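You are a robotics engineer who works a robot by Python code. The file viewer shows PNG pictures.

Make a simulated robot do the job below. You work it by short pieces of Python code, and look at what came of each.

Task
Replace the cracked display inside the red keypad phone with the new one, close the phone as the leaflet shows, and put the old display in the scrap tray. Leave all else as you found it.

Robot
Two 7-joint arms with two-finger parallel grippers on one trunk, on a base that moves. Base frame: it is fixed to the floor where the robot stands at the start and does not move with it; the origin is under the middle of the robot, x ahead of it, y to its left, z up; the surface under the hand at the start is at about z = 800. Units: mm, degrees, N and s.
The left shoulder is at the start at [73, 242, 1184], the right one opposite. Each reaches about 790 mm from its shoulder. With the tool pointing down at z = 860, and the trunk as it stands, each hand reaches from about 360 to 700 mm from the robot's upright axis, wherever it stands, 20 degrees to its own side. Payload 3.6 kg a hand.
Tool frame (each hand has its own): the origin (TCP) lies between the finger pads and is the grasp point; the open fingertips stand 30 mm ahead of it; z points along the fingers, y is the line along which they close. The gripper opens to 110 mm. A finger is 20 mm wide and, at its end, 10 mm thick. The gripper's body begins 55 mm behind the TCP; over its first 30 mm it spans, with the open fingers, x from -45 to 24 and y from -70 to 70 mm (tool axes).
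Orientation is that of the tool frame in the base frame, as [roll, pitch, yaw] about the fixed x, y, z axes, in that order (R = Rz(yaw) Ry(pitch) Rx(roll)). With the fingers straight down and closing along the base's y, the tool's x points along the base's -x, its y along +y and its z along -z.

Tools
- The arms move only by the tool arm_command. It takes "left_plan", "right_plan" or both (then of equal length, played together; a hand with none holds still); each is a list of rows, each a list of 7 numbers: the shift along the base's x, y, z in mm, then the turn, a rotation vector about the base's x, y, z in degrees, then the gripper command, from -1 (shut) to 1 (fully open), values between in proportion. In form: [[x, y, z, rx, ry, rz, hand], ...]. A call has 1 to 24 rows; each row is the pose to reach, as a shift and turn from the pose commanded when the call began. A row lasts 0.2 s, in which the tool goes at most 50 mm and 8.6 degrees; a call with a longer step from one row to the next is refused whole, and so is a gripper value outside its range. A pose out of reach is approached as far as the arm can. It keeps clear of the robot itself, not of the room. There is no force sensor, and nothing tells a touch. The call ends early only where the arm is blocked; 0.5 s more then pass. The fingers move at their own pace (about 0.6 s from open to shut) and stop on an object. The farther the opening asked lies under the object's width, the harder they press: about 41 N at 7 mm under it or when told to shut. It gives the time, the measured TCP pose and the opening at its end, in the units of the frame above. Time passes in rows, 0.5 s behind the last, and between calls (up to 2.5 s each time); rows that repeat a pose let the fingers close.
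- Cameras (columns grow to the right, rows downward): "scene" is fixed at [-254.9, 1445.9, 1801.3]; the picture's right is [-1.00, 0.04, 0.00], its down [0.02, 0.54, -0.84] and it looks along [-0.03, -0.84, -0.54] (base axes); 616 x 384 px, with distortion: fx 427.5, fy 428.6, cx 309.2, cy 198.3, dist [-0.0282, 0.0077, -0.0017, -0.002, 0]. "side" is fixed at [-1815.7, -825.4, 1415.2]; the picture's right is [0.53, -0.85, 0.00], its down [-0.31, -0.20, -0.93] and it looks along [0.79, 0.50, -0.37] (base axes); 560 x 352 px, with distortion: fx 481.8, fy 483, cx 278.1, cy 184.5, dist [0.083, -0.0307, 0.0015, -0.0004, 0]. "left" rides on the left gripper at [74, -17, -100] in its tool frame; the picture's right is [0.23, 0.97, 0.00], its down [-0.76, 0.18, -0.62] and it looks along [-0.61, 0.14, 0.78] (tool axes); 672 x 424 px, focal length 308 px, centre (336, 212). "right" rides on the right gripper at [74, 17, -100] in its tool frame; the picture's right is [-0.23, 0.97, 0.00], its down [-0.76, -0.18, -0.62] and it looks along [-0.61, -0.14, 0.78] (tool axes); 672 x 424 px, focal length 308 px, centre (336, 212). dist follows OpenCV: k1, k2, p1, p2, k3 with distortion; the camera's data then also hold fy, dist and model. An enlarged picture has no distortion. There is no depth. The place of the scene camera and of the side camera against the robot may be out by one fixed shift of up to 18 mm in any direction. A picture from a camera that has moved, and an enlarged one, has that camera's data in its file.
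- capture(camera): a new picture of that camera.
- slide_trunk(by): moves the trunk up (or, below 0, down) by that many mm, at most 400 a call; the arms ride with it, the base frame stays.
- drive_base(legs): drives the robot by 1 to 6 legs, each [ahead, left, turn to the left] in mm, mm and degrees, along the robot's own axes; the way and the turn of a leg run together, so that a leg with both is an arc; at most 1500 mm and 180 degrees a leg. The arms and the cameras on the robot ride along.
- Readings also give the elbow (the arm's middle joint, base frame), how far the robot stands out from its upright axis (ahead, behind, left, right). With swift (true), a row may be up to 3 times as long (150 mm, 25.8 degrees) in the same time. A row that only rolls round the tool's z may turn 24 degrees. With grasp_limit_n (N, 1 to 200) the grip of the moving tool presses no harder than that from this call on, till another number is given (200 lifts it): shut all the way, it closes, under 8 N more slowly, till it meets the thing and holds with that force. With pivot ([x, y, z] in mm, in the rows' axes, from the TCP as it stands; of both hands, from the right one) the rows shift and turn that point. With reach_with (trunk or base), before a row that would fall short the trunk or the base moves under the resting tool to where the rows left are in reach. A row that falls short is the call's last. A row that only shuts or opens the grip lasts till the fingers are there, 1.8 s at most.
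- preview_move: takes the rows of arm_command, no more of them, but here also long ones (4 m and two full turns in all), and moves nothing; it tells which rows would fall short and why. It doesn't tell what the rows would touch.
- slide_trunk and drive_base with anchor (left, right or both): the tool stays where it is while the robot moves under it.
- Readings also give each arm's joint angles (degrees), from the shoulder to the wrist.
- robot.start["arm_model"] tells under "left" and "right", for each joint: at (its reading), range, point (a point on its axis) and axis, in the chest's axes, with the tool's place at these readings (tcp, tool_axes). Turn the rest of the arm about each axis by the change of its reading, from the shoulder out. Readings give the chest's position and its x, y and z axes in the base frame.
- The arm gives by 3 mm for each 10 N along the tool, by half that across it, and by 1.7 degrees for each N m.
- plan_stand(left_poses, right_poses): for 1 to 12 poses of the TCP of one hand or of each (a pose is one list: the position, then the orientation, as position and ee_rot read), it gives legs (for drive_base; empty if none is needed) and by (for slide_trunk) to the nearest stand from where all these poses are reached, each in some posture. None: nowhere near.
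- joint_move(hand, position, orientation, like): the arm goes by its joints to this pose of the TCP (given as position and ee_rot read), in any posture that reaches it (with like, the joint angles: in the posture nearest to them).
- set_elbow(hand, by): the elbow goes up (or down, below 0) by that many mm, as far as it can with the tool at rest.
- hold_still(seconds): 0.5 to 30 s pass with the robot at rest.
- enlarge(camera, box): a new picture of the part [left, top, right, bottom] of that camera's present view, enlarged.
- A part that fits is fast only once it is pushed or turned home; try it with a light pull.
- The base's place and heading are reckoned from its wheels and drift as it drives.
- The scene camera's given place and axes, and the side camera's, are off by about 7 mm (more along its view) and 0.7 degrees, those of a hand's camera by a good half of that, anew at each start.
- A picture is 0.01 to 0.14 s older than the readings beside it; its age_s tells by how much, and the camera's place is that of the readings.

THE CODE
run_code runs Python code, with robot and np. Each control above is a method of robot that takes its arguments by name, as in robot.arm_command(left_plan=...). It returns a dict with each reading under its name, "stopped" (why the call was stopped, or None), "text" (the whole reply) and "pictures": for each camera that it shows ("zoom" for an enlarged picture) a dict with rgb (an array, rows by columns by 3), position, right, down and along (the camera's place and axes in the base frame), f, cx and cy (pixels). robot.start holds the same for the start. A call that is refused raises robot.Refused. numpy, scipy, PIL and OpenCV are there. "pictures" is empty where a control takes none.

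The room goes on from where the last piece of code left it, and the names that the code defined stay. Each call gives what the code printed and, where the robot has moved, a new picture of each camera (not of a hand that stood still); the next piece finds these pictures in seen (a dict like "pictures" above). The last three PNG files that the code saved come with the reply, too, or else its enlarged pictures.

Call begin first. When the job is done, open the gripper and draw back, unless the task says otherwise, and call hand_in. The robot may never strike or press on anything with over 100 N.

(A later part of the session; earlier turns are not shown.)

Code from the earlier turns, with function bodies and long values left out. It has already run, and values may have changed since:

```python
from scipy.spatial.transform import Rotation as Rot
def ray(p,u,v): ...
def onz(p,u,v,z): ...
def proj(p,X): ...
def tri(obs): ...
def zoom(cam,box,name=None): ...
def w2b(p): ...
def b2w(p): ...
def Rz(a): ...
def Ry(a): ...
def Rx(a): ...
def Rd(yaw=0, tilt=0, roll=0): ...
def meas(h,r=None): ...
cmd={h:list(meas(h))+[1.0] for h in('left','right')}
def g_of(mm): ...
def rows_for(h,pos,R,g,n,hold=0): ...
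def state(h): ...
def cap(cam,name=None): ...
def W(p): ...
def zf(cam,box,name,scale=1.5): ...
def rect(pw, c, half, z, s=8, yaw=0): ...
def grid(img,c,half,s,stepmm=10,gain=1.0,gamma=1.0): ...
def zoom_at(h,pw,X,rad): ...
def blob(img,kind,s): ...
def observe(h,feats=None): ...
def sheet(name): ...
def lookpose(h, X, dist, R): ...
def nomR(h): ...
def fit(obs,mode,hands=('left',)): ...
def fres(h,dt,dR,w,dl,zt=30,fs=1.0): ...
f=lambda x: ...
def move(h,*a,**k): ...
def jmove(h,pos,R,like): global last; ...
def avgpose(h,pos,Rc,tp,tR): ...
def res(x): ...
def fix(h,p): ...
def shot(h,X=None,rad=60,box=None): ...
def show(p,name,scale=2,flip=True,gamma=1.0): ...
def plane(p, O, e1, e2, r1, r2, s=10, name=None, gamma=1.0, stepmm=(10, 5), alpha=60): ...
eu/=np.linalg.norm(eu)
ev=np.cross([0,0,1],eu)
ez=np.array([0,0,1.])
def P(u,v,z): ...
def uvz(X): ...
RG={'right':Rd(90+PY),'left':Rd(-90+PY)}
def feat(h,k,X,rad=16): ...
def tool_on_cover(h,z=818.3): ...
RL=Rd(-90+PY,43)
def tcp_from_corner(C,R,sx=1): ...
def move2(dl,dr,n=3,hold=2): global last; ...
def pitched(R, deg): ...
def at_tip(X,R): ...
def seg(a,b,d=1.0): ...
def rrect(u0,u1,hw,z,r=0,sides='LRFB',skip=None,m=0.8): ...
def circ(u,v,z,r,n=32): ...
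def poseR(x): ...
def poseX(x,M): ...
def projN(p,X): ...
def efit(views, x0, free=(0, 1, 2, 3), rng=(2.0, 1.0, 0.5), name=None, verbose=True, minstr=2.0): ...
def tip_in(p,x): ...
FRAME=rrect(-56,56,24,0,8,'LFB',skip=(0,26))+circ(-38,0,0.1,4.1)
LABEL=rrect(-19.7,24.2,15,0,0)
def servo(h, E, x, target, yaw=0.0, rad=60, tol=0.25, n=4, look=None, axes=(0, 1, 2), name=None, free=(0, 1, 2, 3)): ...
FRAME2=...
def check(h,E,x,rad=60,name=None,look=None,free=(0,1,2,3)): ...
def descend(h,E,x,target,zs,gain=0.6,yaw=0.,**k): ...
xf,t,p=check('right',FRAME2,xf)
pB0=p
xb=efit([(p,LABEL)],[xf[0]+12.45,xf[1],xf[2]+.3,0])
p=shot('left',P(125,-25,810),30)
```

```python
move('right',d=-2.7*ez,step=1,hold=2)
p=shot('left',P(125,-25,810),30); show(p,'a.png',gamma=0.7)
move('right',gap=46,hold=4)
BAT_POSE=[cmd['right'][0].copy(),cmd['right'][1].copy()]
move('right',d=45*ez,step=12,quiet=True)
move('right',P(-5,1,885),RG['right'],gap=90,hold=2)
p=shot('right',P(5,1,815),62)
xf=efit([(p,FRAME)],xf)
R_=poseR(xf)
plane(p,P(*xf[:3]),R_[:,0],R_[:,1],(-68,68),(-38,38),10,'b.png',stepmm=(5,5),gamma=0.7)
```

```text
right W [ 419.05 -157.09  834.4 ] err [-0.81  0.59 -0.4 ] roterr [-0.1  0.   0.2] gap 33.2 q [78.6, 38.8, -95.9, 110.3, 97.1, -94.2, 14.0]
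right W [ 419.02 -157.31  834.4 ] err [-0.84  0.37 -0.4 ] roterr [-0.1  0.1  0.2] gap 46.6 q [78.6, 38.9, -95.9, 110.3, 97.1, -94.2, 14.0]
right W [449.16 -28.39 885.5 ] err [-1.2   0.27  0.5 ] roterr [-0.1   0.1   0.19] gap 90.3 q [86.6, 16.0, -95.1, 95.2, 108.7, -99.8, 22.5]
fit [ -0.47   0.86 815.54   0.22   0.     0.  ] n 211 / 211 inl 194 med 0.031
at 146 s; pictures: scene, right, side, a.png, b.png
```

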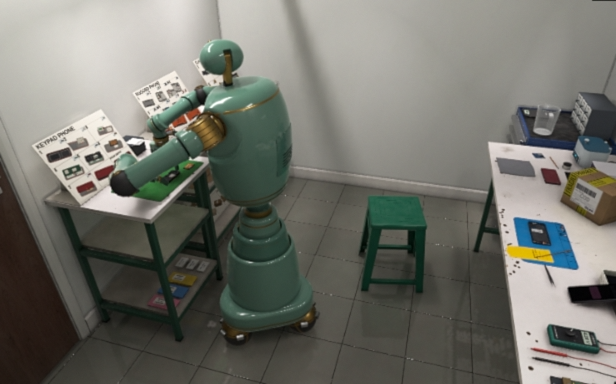

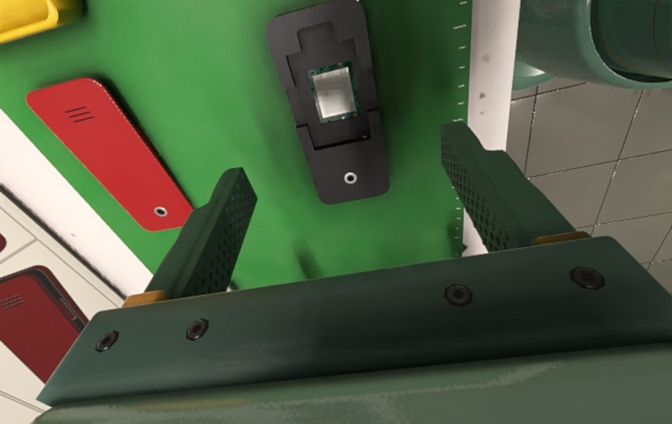

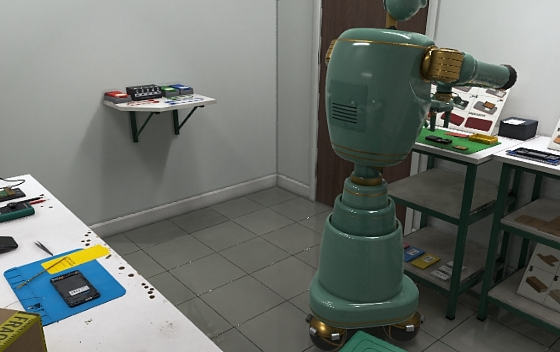

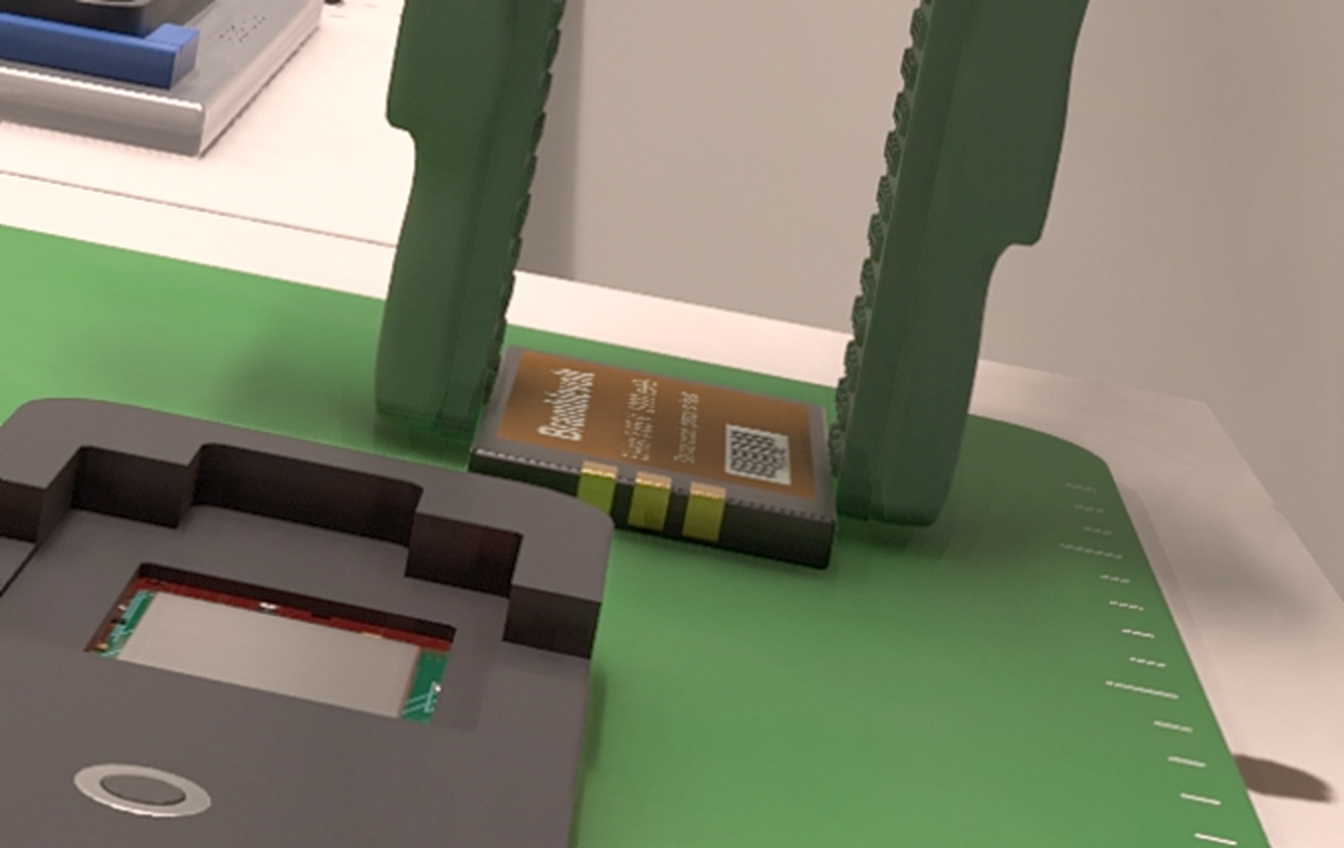

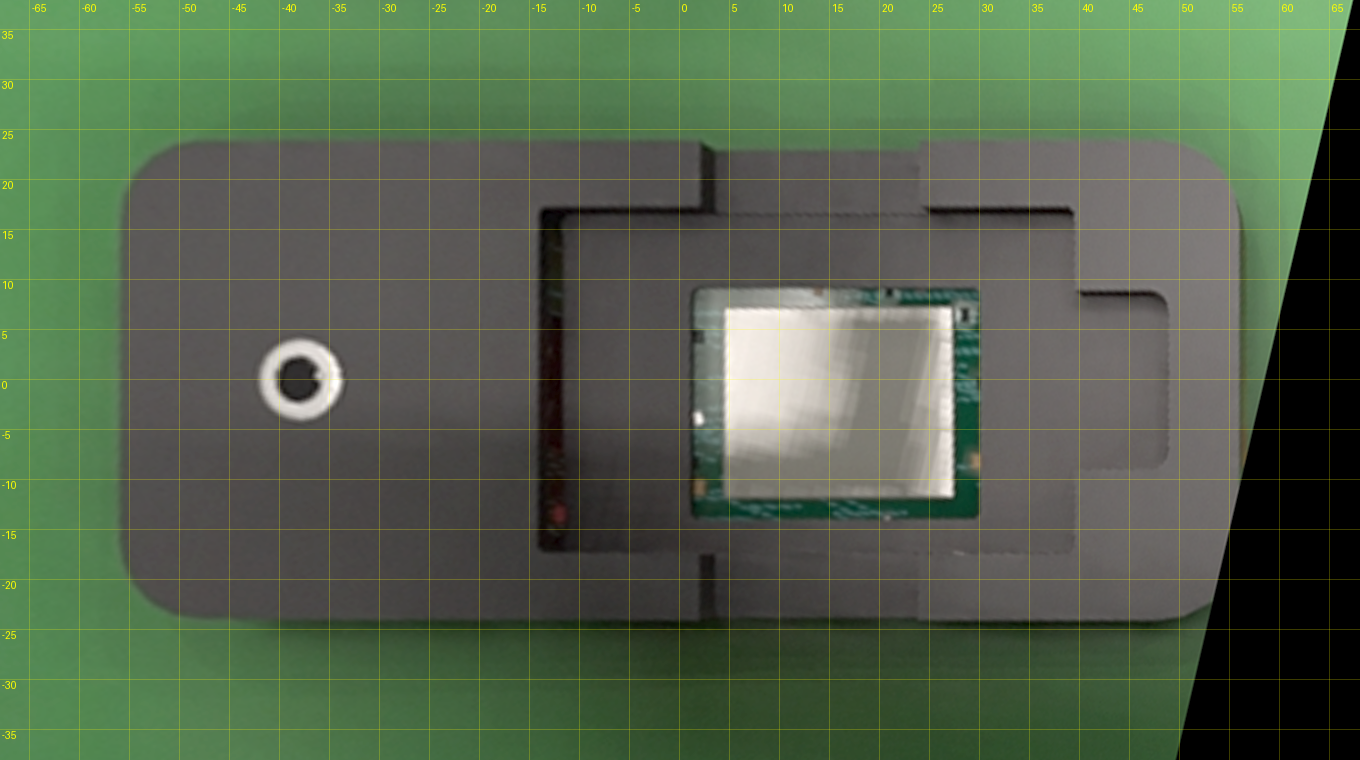

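```python
FRAME3=(rrect(-56,56,24,0,8,'L')+seg((26,24,0),(47,24,0),.6)+seg((26,-24,0),(47,-24,0),.6)+circ(-38,0,0.1,4.1)
        +seg((-14.1,-15,0),(-14.1,15,0),.8)+seg((-46,24,0),(-28,24,0),.8))
print(efit([(p,FRAME3)],xf))
xb0=efit([(pB0,FRAME3)],[0.2,.75,815.7,0.1]); BAT_SEAT=tip_in(pB0,xb0); print('battery seat',BAT_SEAT)
move('right',P(-9.5,0.8,852),gap=57,hold=2,step=10)
xf,t,p=descend('right',FRAME3,xf,(-9,0),[2.0,-5.0],name='a.png',look=(5,0,815))
```

```text
fit [ -0.56   0.87 815.48   0.22   0.     0.  ] n 204 / 204 inl 186 med 0.041
[ -0.56   0.87 815.48   0.22   0.     0.  ]
fit [  0.24   0.64 815.76   0.29   0.     0.  ] n 193 / 204 inl 166 med 0.049
battery seat [13.29 -0.25 -4.26 -0.05  0.11 -0.12]
right W [451.25 -23.19 851.4 ] err [ 0.94  0.97 -0.6 ] roterr [-0.   -0.1   0.19] gap 60.4 q [81.6, 14.5, -94.8, 91.7, 103.1, -98.1, 20.4]
  part [ -0.73   1.62 815.83   0.24   0.     0.  ] tip [-9.66  0.56  5.95 -0.12 -0.05  0.09]
  part [ -0.09   1.15 815.54   0.21   0.     0.  ] tip [-9.1  -0.54  2.99 -0.11 -0.05  0.08]
  part [ -0.45   1.44 815.47   0.27   0.     0.  ] tip [-8.53 -1.42 -5.33 -0.09 -0.07  0.06]
at 151 s; pictures: scene, right, side, a.png
```

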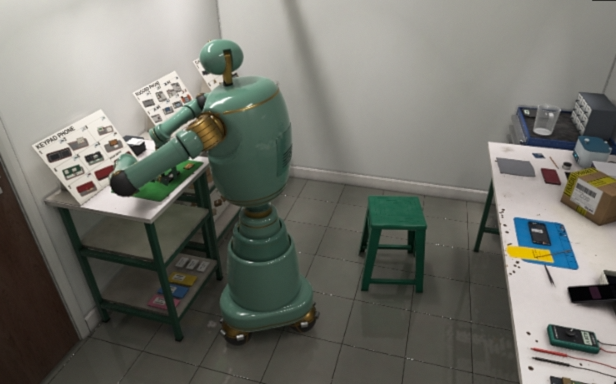

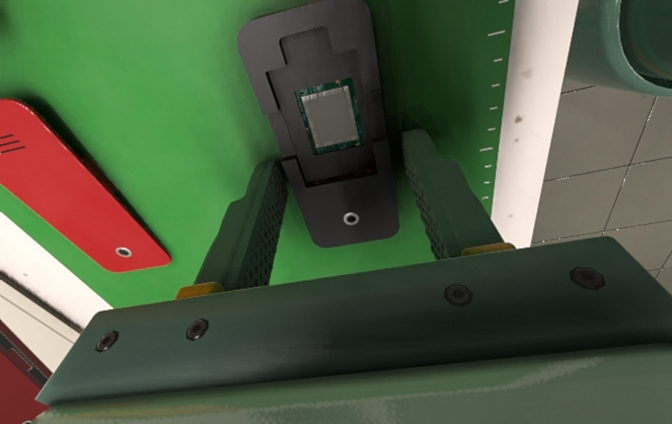

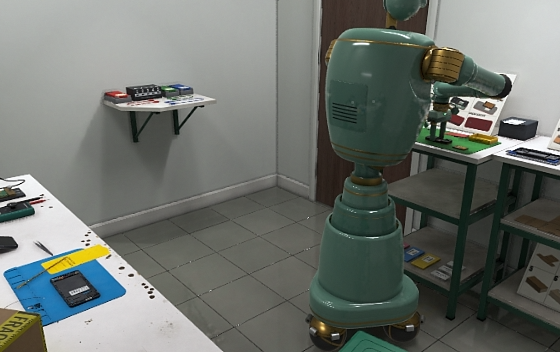

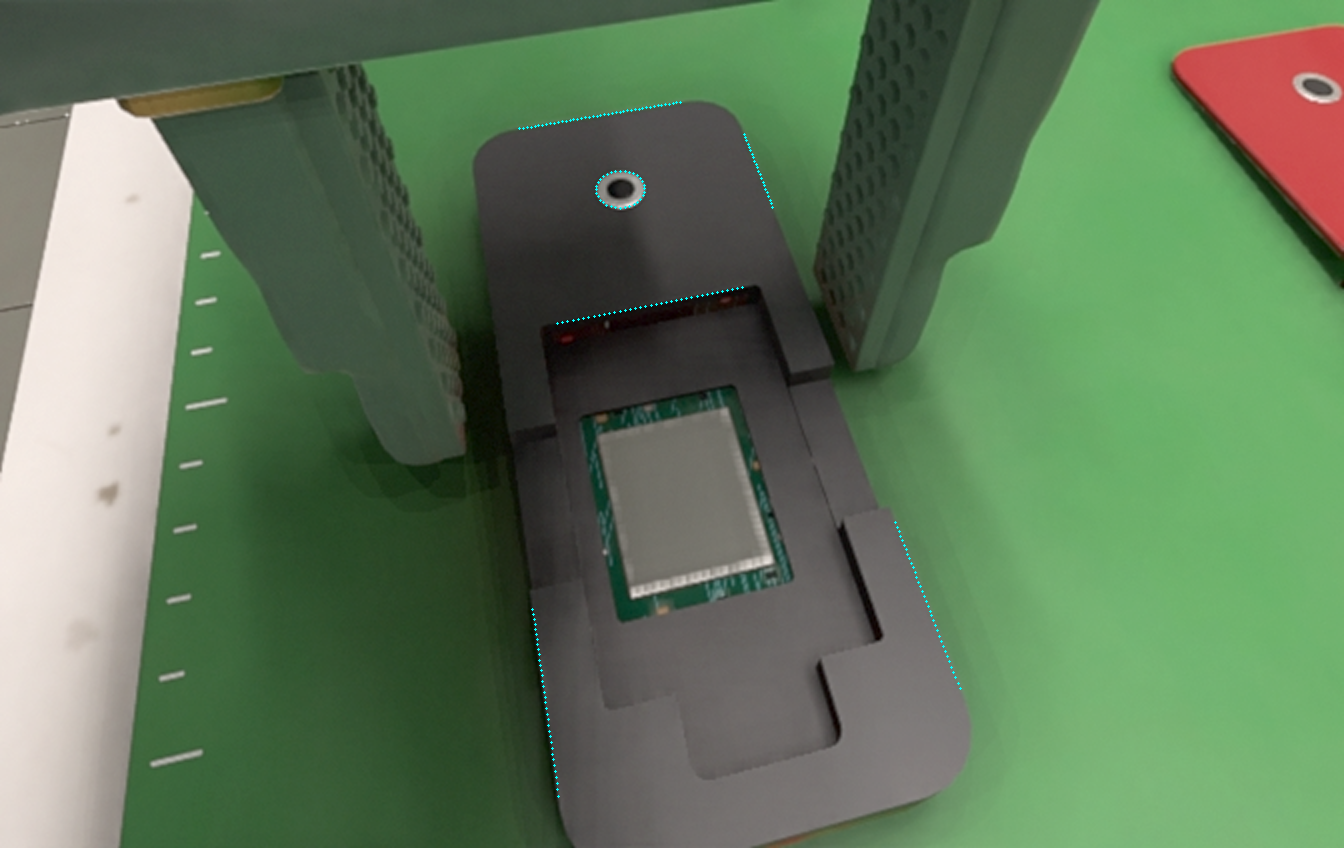

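```python
xf,t,p=descend('right',FRAME3,xf,(-9,0),[-5.2],gain=0.8,look=(5,0,815))
move('right',gap=0,hold=7,grasp_limit_n=20); xf,t,p=check('right',FRAME3,xf,look=(5,0,815)); pF0=p
move('right',d=3.5*ez,step=1,hold=2)
p=shot('left',P(-10,0,813),32); show(p,'b.png',gamma=0.7)
```

```text
part [ -0.44   1.43 815.48   0.27   0.     0.  ] tip [-8.54 -1.41 -5.34 -0.09 -0.07  0.06]
  part [ -0.63   1.55 816.57   0.23   0.     0.  ] tip [-8.8   0.19 -5.78 -0.11 -0.03  0.04]
right W [451.3  -24.96 841.3 ] err [-0.12 -0.69  1.1 ] roterr [ 0.    0.   -0.02] gap 47.2 q [80.2, 14.4, -95.0, 90.5, 101.7, -97.1, 19.2]
  part [ -0.71   1.9  816.29   0.23   0.     0.  ] tip [-8.77 -0.07 -5.01 -0.1  -0.03 -0.06]
right W [450.46 -23.66 844.2 ] err [-0.96  0.62  0.5 ] roterr [ 0.    0.   -0.02] gap 47.2 q [80.7, 14.3, -95.0, 90.8, 102.1, -97.4, 19.7]
at 155 s; pictures: scene, right, side, b.png
```

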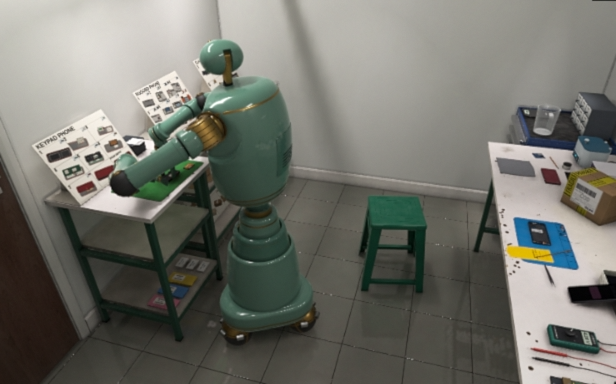

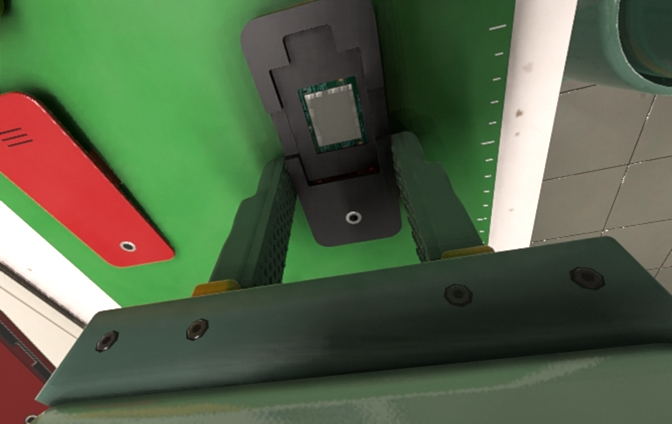

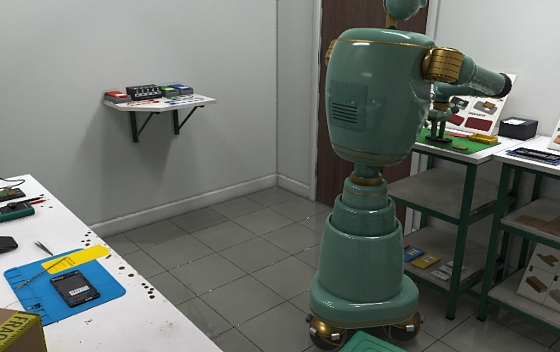

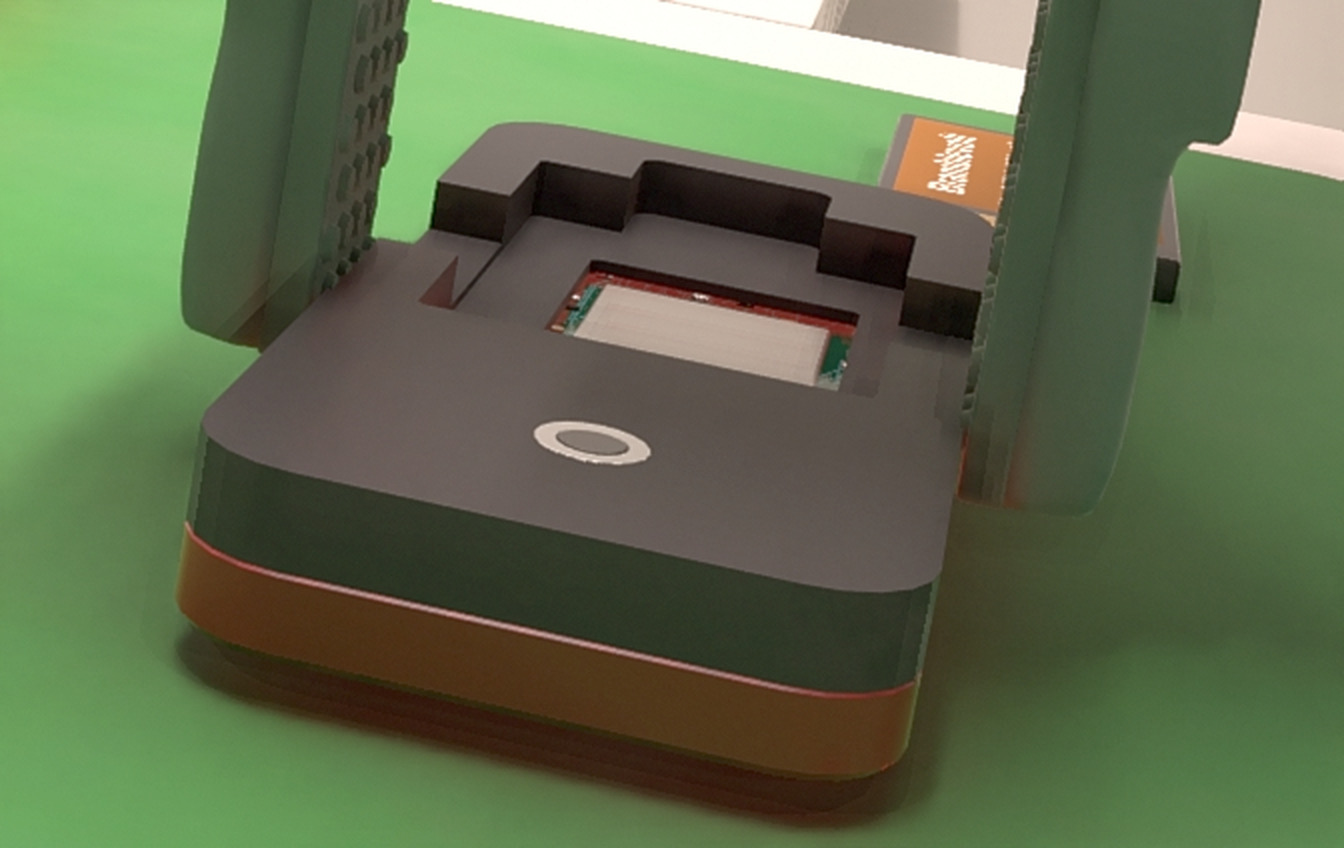

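```python
move('right',d=-3.7*ez,step=1,hold=2,quiet=True)
move('right',gap=60,hold=4,quiet=True)
xf,t,p=check('right',FRAME3,xf,look=(5,0,815))
move('right',d=10*ez,step=4,quiet=True)
move('right',d=45*eu,step=12,hold=2,quiet=True)
FRAME4=(circ(-38,0,0.1,4.1)+seg((-14.1,-15,0),(-14.1,15,0),.8)+seg((-30,24,0),(0,24,0),.8)+seg((56,-15,0),(56,15,0),.8)+seg((-14,17.3,0),(1,17.3,0),.8))
xf,t,p=descend('right',FRAME4,xf,(36,0),[2.0,-5.2],name='a.png',look=(20,0,815))
```

```text
part [ -2.     1.85 816.24   0.22   0.     0.  ] tip [-8.49 -0.5  -5.6  -0.07 -0.07 -0.02]
  part [ -0.63   1.47 815.07   0.11   0.     0.  ] tip [36.12 -0.49  4.54  0.03 -0.06 -0.04]
  part [ -0.76   1.5  815.39   0.11   0.     0.  ] tip [36.38 -0.16  1.69  0.03 -0.03 -0.04]
  part [ -0.53   1.46 815.62   0.14   0.     0.  ] tip [36.83  0.19 -4.46  0.02 -0.04 -0.01]
at 163 s; pictures: scene, right, side, a.png
```

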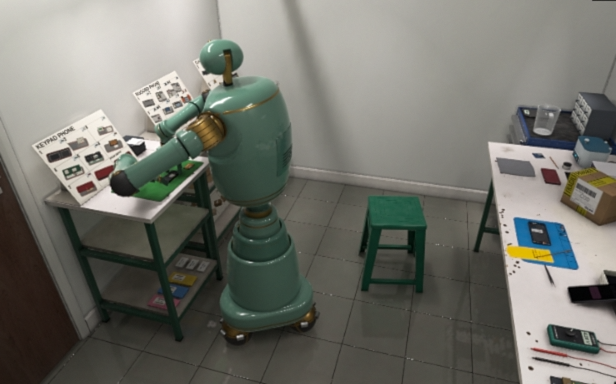

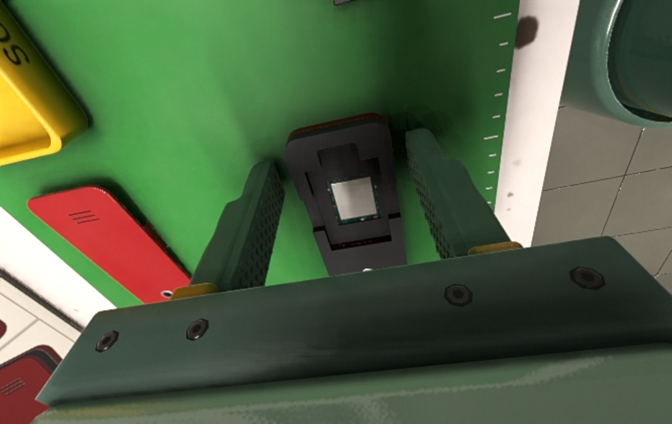

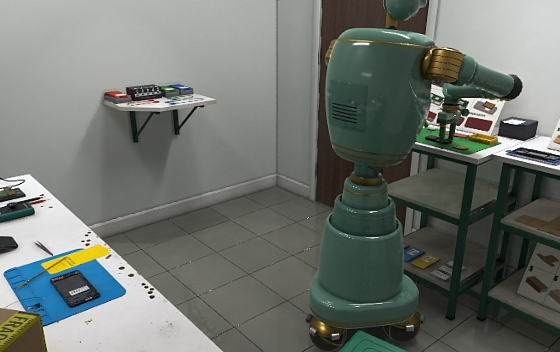

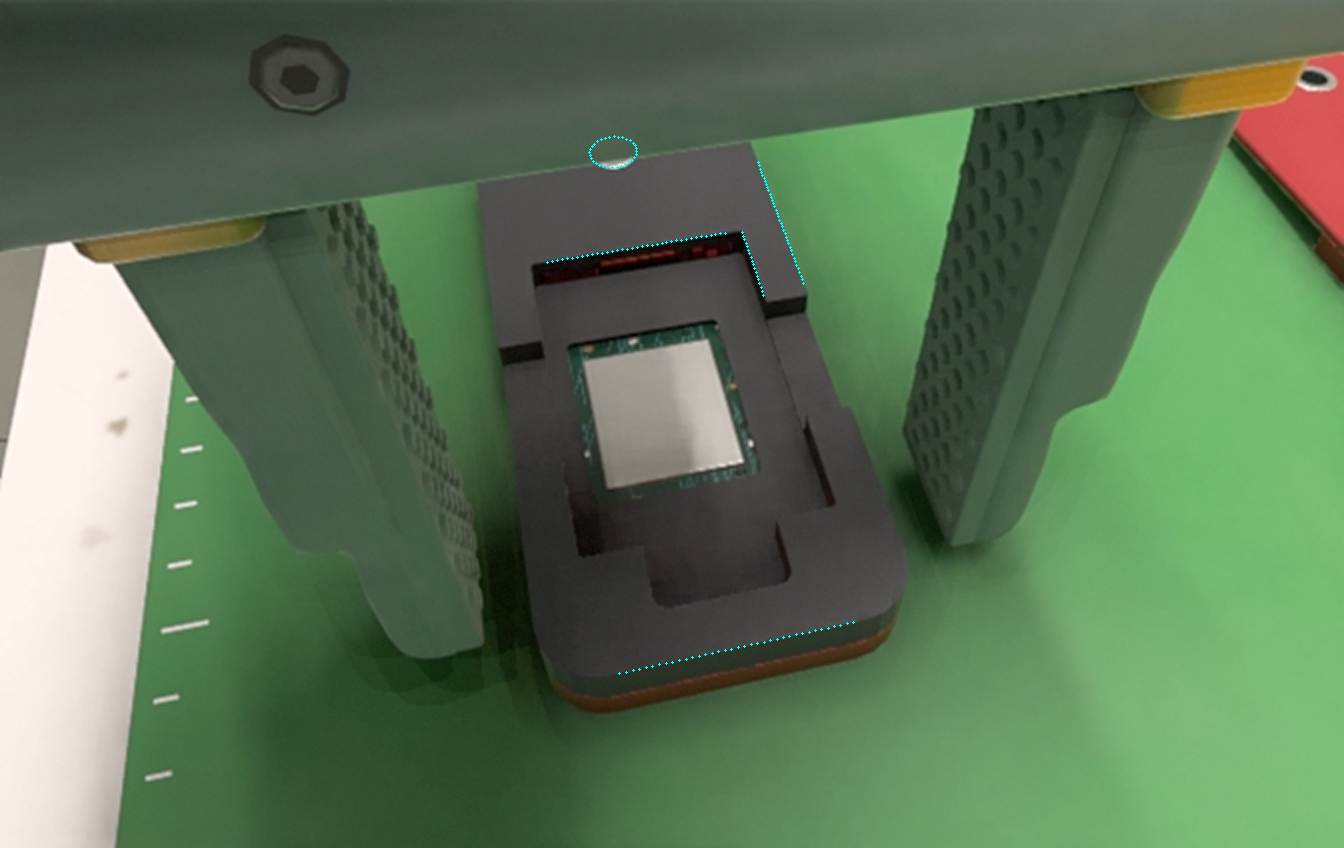

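```python
move('right',d=-0.7*ez-0.3*eu,hold=2,quiet=True)
move('right',gap=0,hold=7,grasp_limit_n=35); xf,t,p=check('right',FRAME4,xf,look=(20,0,815))
Tl=tcp_from_corner(P(-22,1.5,805),RL)
move('left',Tl+16*ez-25*eu,RL,gap=66,hold=1,step=20,quiet=True)
move('left',Tl,hold=2,step=6)
p=shot('left',box=[220,60,470,218])
A,_=feat('left','ring',P(-38.6,1.5,815.9)); print('ring',None if A is None else uvz(A),'corner',uvz(p['tp']+p['tR']@[10,0,30]))
show(p,'a.png',gamma=0.7); zoom('side',[415,118,463,148],'b.png')
```

```text
right W [451.35 -68.48 841.3 ] err [1.08 0.18 1.43] roterr [-0.1   0.1   0.11] gap 47.2 q [80.2, 22.0, -95.0, 96.3, 101.0, -96.5, 17.2]
  part [  2.74   1.61 820.95   0.49   0.     0.  ] tip [32.    1.17 -9.78 -0.26  0.05 -0.15]
left W [449.66  -0.16 833.7 ] err [-2.24 -1.61 -0.06] roterr [ 0.1  -0.   -0.21] gap 67.8 q [67.4, 31.5, -87.3, 95.5, 101.0, -49.5, -26.3]
ring [-36.43   1.96 815.9 ] corner [-20.24  -0.64 805.56]
at 170 s; pictures: scene, right, left, side, a.png, b.png
```

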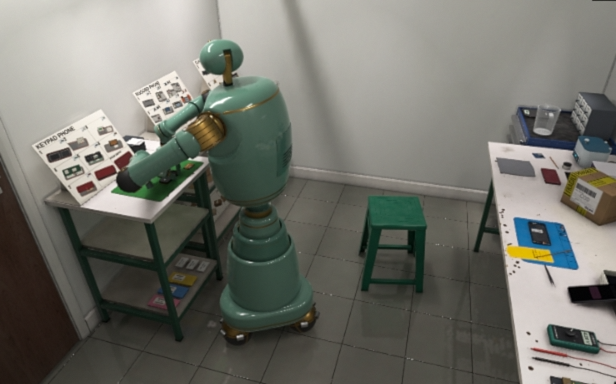

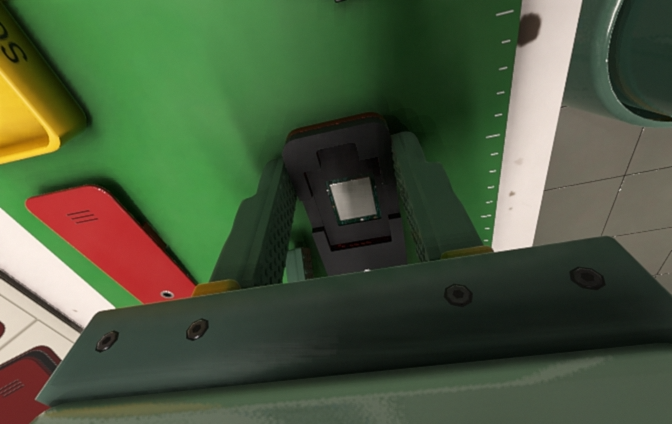

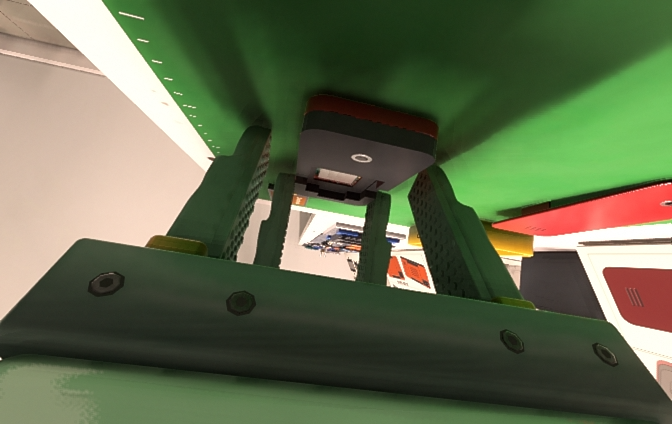

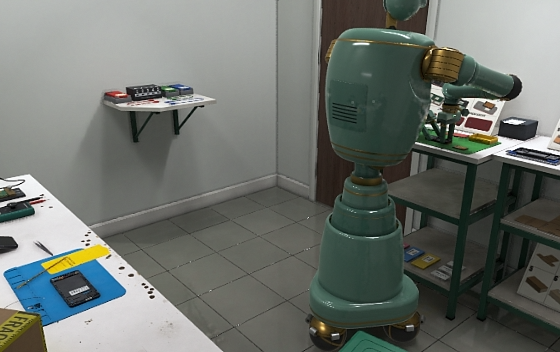

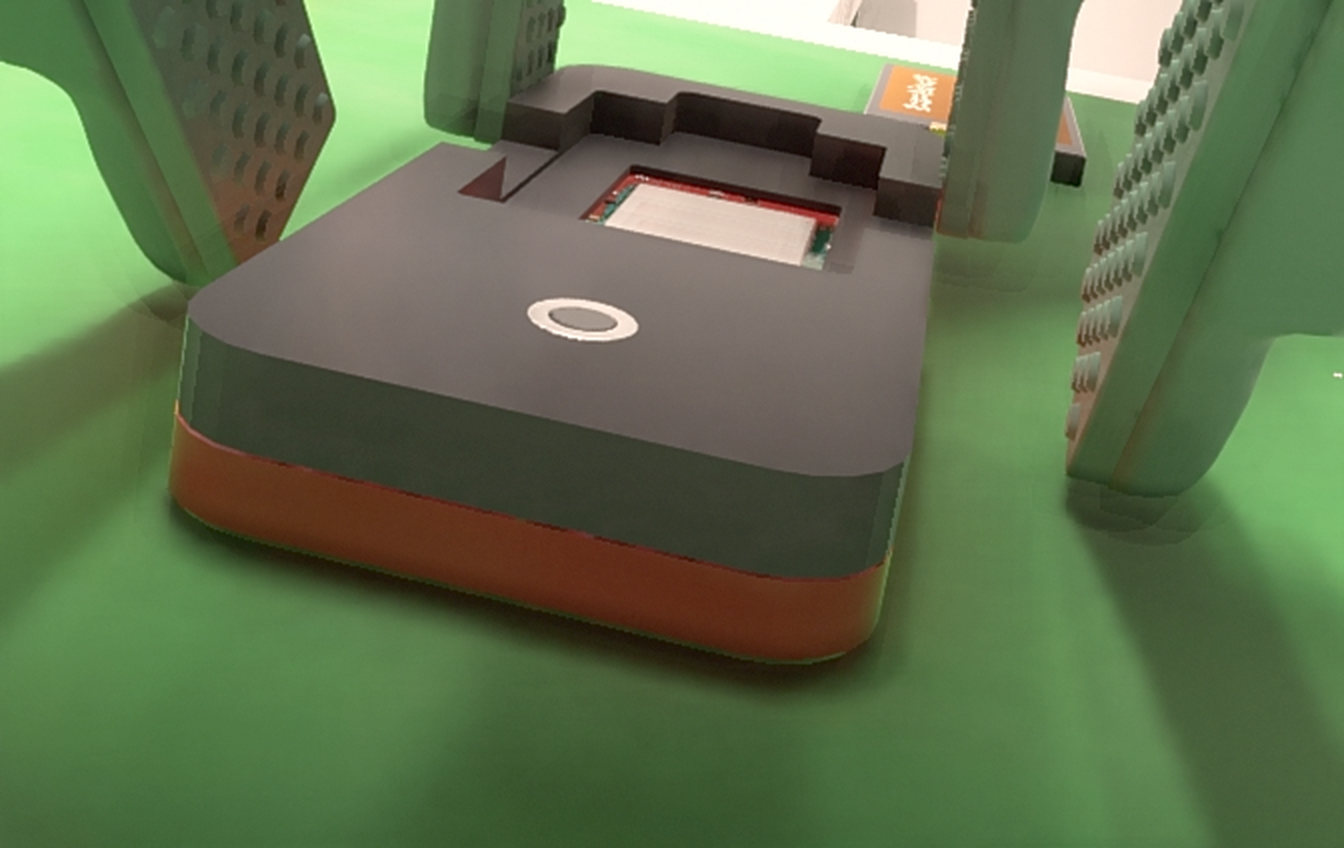

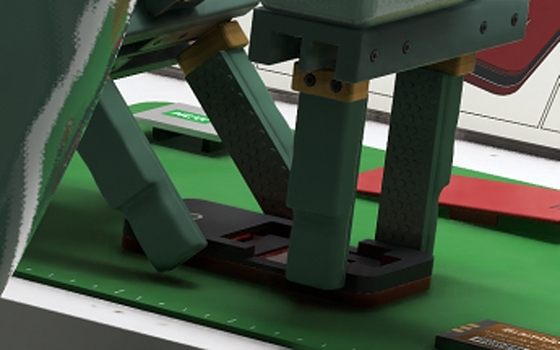

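```python
move('right',d=-0.5*ez,hold=1,quiet=True)
move('left',d=2.0*ev-1.2*ez,hold=2)
p=shot('left',box=[220,60,470,218])
A,_=feat('left','ring',P(-38.6,1.5,815.9)); print('ring',None if A is None else uvz(A),'corner',uvz(p['tp']+p['tR']@[10,0,30]))
move('left',gap=0,hold=7,grasp_limit_n=16)
def pry(h,deg,piv,n=4,**k):
    Q=Rot.from_rotvec(-ev*deg,degrees=True).as_matrix()
    return move(h,piv+Q@(cmd[h][0]-piv),Q@cmd[h][1],step=0.8,rstep=0.5,hold=3,**k)
pry('right',2.0,P(-56,1.5,809)); state('left')
p=shot('left',box=[220,60,470,218]); show(p,'a.png',gamma=0.7); zoom('side',[415,118,463,148],'b.png')
```

```text
left W [452.98  -0.02 833.1 ] err [-0.92 -1.4   0.54] roterr [ 0.2   0.14 -0.15] gap 67.5 q [67.4, 31.3, -87.0, 94.5, 102.0, -49.8, -27.2]
ring [-36.55   1.24 815.9 ] corner [-20.73   2.37 804.87]
left W [452.45   1.28 833.  ] err [-1.45 -0.1   0.44] roterr [ 0.11  0.36 -0.35] gap 47.6 q [67.3, 31.2, -87.0, 94.4, 102.4, -50.0, -27.4]
right W [449.11 -67.73 841.8 ] err [-1.2  -0.19 -0.72] roterr [ 0.11  0.19 -0.29] gap 47.2 q [81.1, 20.9, -95.9, 95.8, 102.2, -98.2, 19.0]
left W [452.79   0.23 832.9 ] err [-1.11 -1.15  0.34] roterr [-0.09  0.37 -0.55] gap 47.6 q [67.3, 31.2, -86.9, 94.5, 102.6, -50.0, -27.7]
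at 176 s; pictures: scene, left, side, a.png, b.png
```

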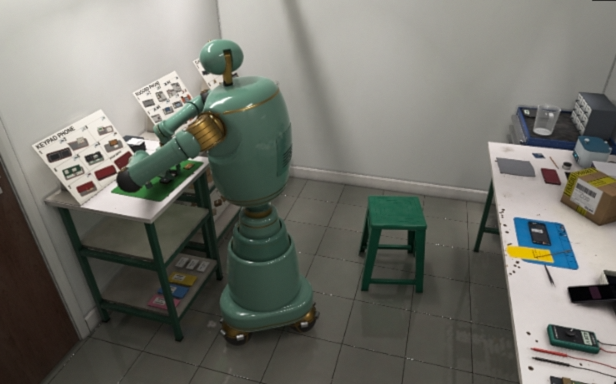

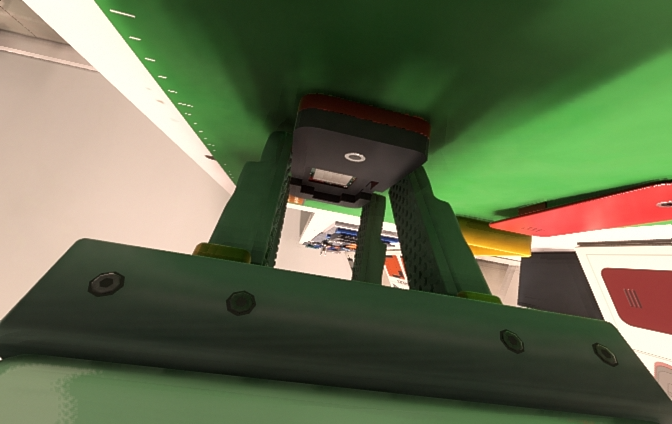

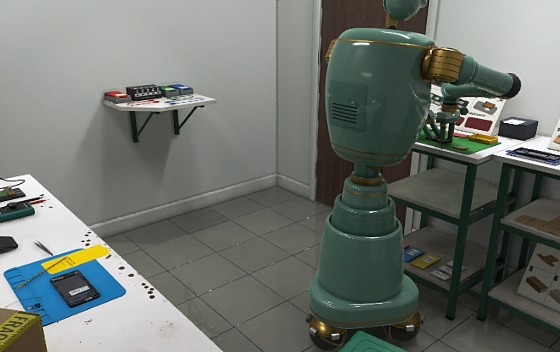

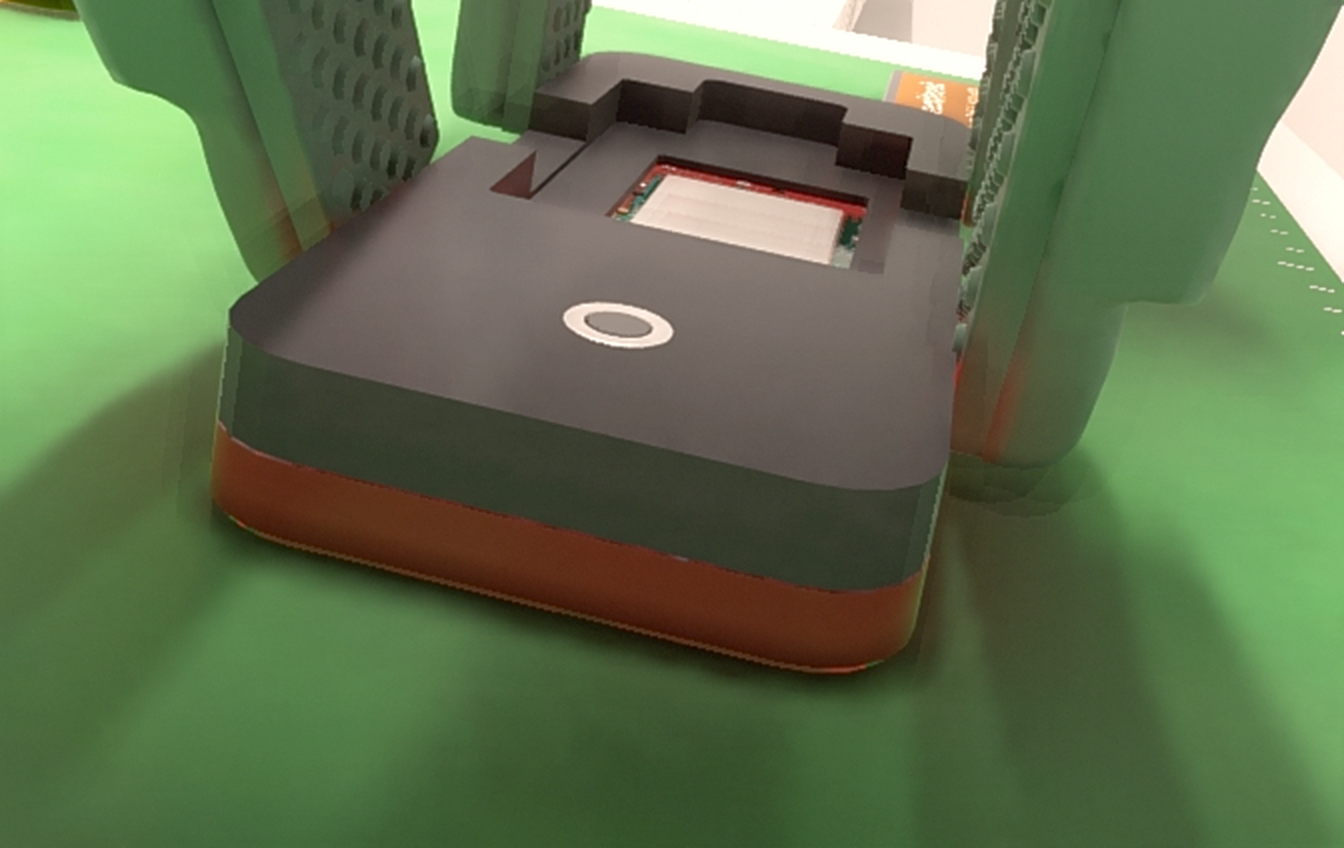

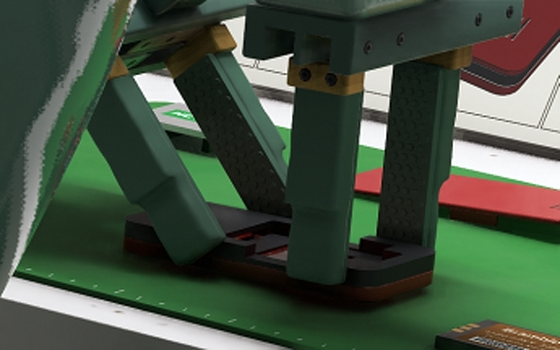

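```python
move('right',d=2.5*ez,step=0.6,hold=3); state('left')
p=shot('right',P(45,1.5,812),22); show(p,'c.png',gamma=0.7)
p=shot('left',box=[220,60,470,218]); show(p,'a.png',gamma=0.7); zoom('side',[415,118,463,148],'b.png')
```

```text
right W [451.54 -68.1  841.7 ] err [ 1.23 -0.56 -3.32] roterr [-0.19  0.2  -0.3 ] gap 47.2 q [81.4, 20.6, -96.1, 95.5, 102.6, -98.6, 19.2]
left W [452.82   0.45 833.4 ] err [-1.07 -0.93  0.84] roterr [-0.09  0.3  -0.39] gap 47.6 q [67.3, 31.3, -86.8, 94.5, 102.6, -49.9, -27.7]
at 178 s; pictures: scene, side, c.png, a.png, b.png
```

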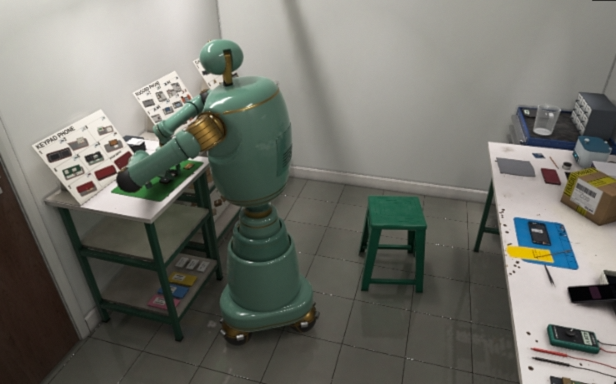

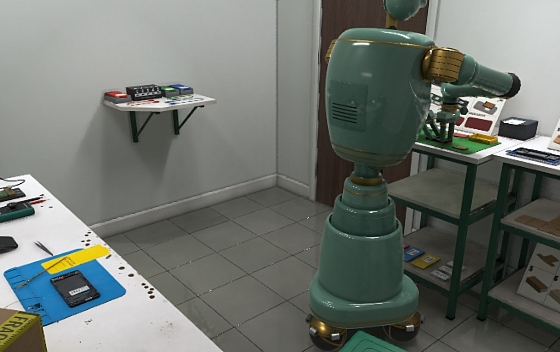

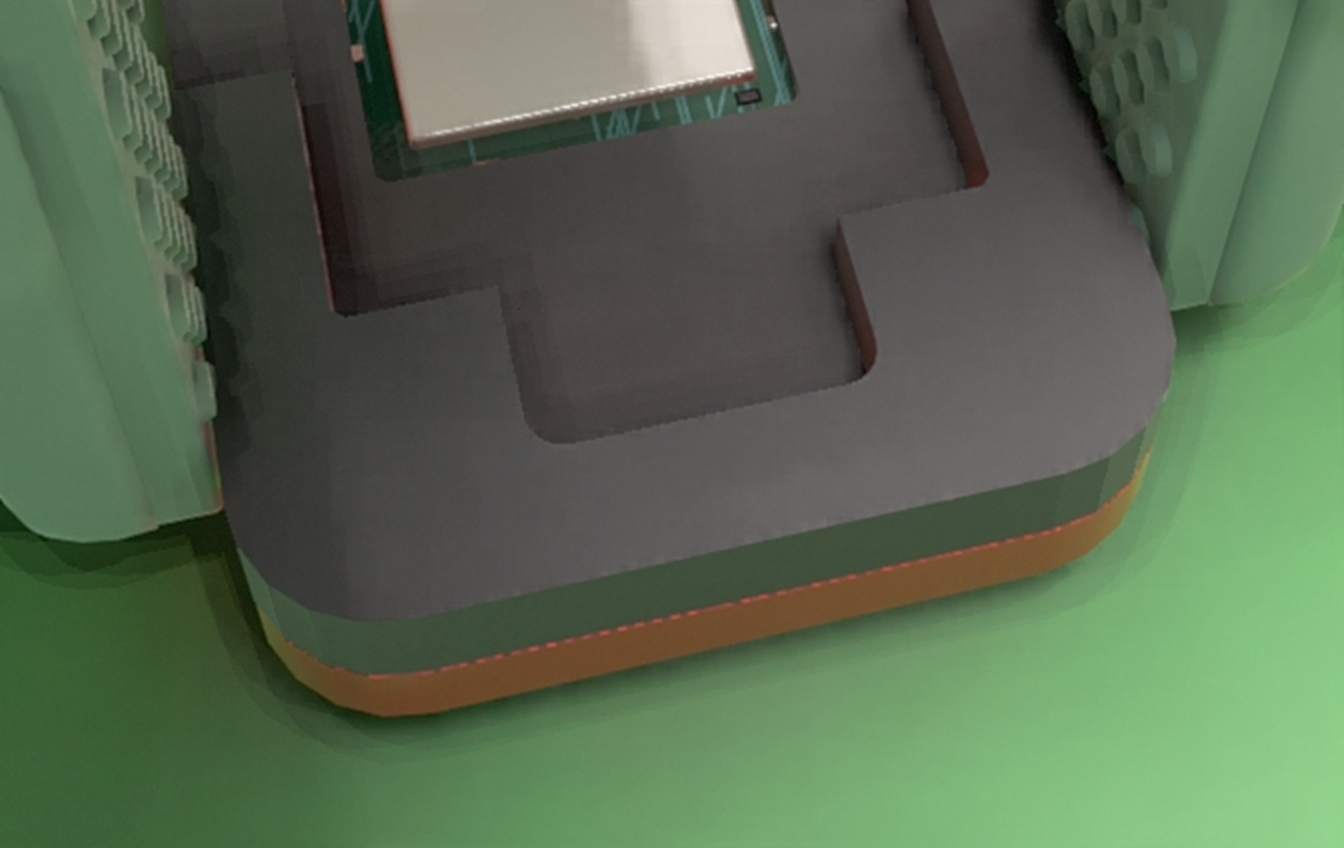

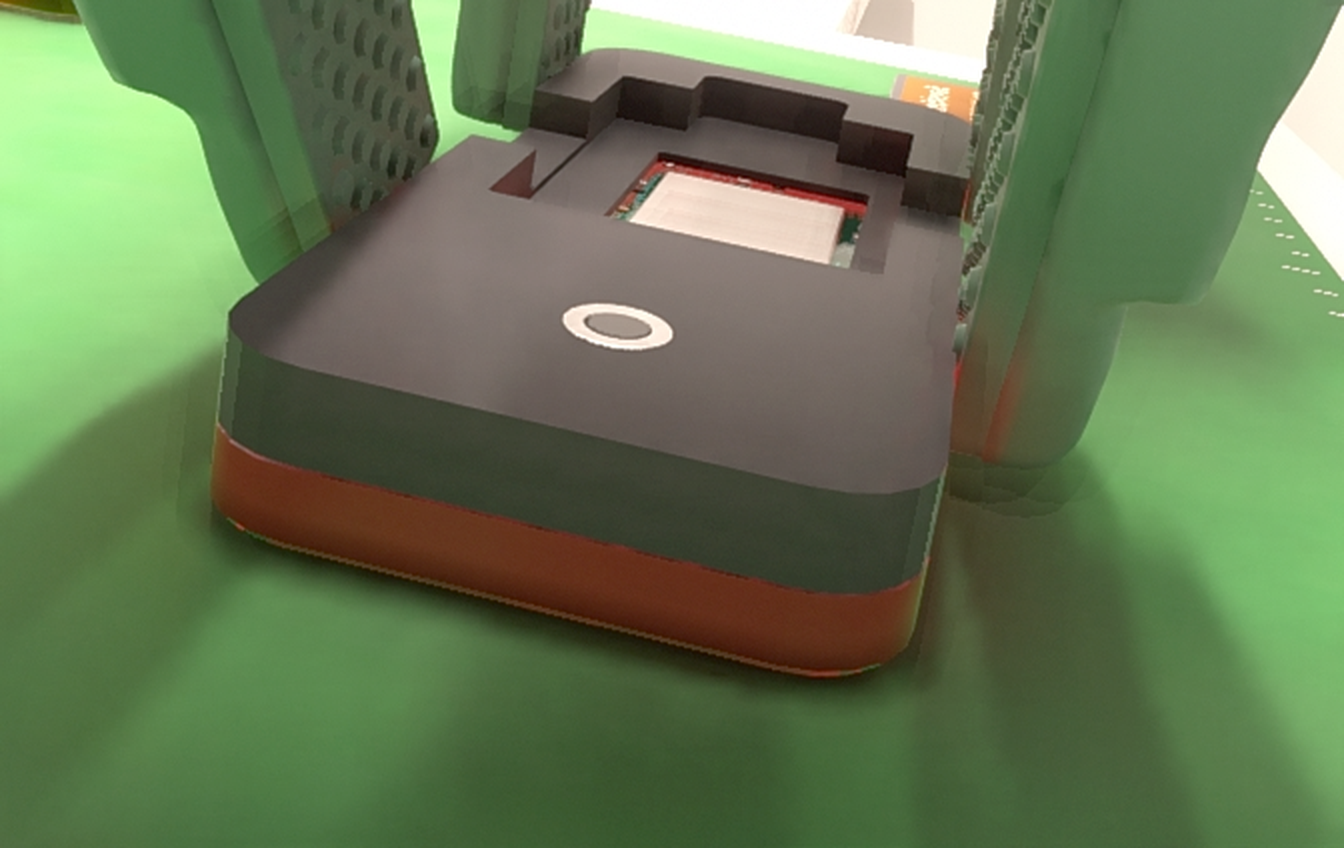

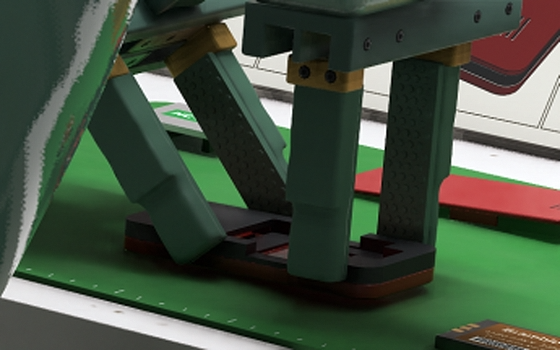

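```python
move('right',d=-2.5*ez,step=0.8,hold=1,quiet=True)
pry('right',-2.0,P(-56,1.5,809))
move('left',gap=66,hold=4,quiet=True)
move('left',d=25*ez-25*eu,step=6,quiet=True)
move('left',gap=0,hold=5,grasp_limit_n=16)
p=shot('right',P(15,1.5,812),40); pR=p
FRAME5=(seg((-14.1,-13,0),(-14.1,15,0),.8)+seg((-30,24,0),(0,24,0),.8)+seg((56,-15,0),(56,15,0),.6)+seg((-14,17.3,0),(1,17.3,0),.8)+seg((2.05,18,0),(2.05,23,0),.4)+seg((39.6,10,0),(39.6,16,0),.4))
xf=efit([(p,FRAME5)],[-0.6,1.5,815.8,0.1],name='a.png'); print(tip_in(p,xf))
R_=poseR(xf)
plane(p,P(*xf[:3])-5.8*ez,R_[:,0],R_[:,1],(-20,60),(-28,28),12,'b.png',stepmm=(5,5),gamma=0.7)
```

```text
right W [449.61 -68.31 839.6 ] err [-0.66  0.35  0.23] roterr [-0.2   0.01 -0.49] gap 47.2 q [80.2, 22.1, -95.1, 96.6, 100.7, -96.5, 17.9]
left W [453.39  25.24 858.4 ] err [-1.37 -1.12  0.84] roterr [0.11 0.22 0.18] gap 0.1 q [69.2, 36.2, -85.7, 99.2, 104.8, -52.0, -26.4]
fit [ -0.86   2.17 815.93   0.16   0.     0.  ] n 157 / 167 inl 157 med 0.023
[36.   -0.1  -5.96 -0.26  0.06  0.2 ]
at 188 s; pictures: scene, right, left, side, a.png, b.png
```

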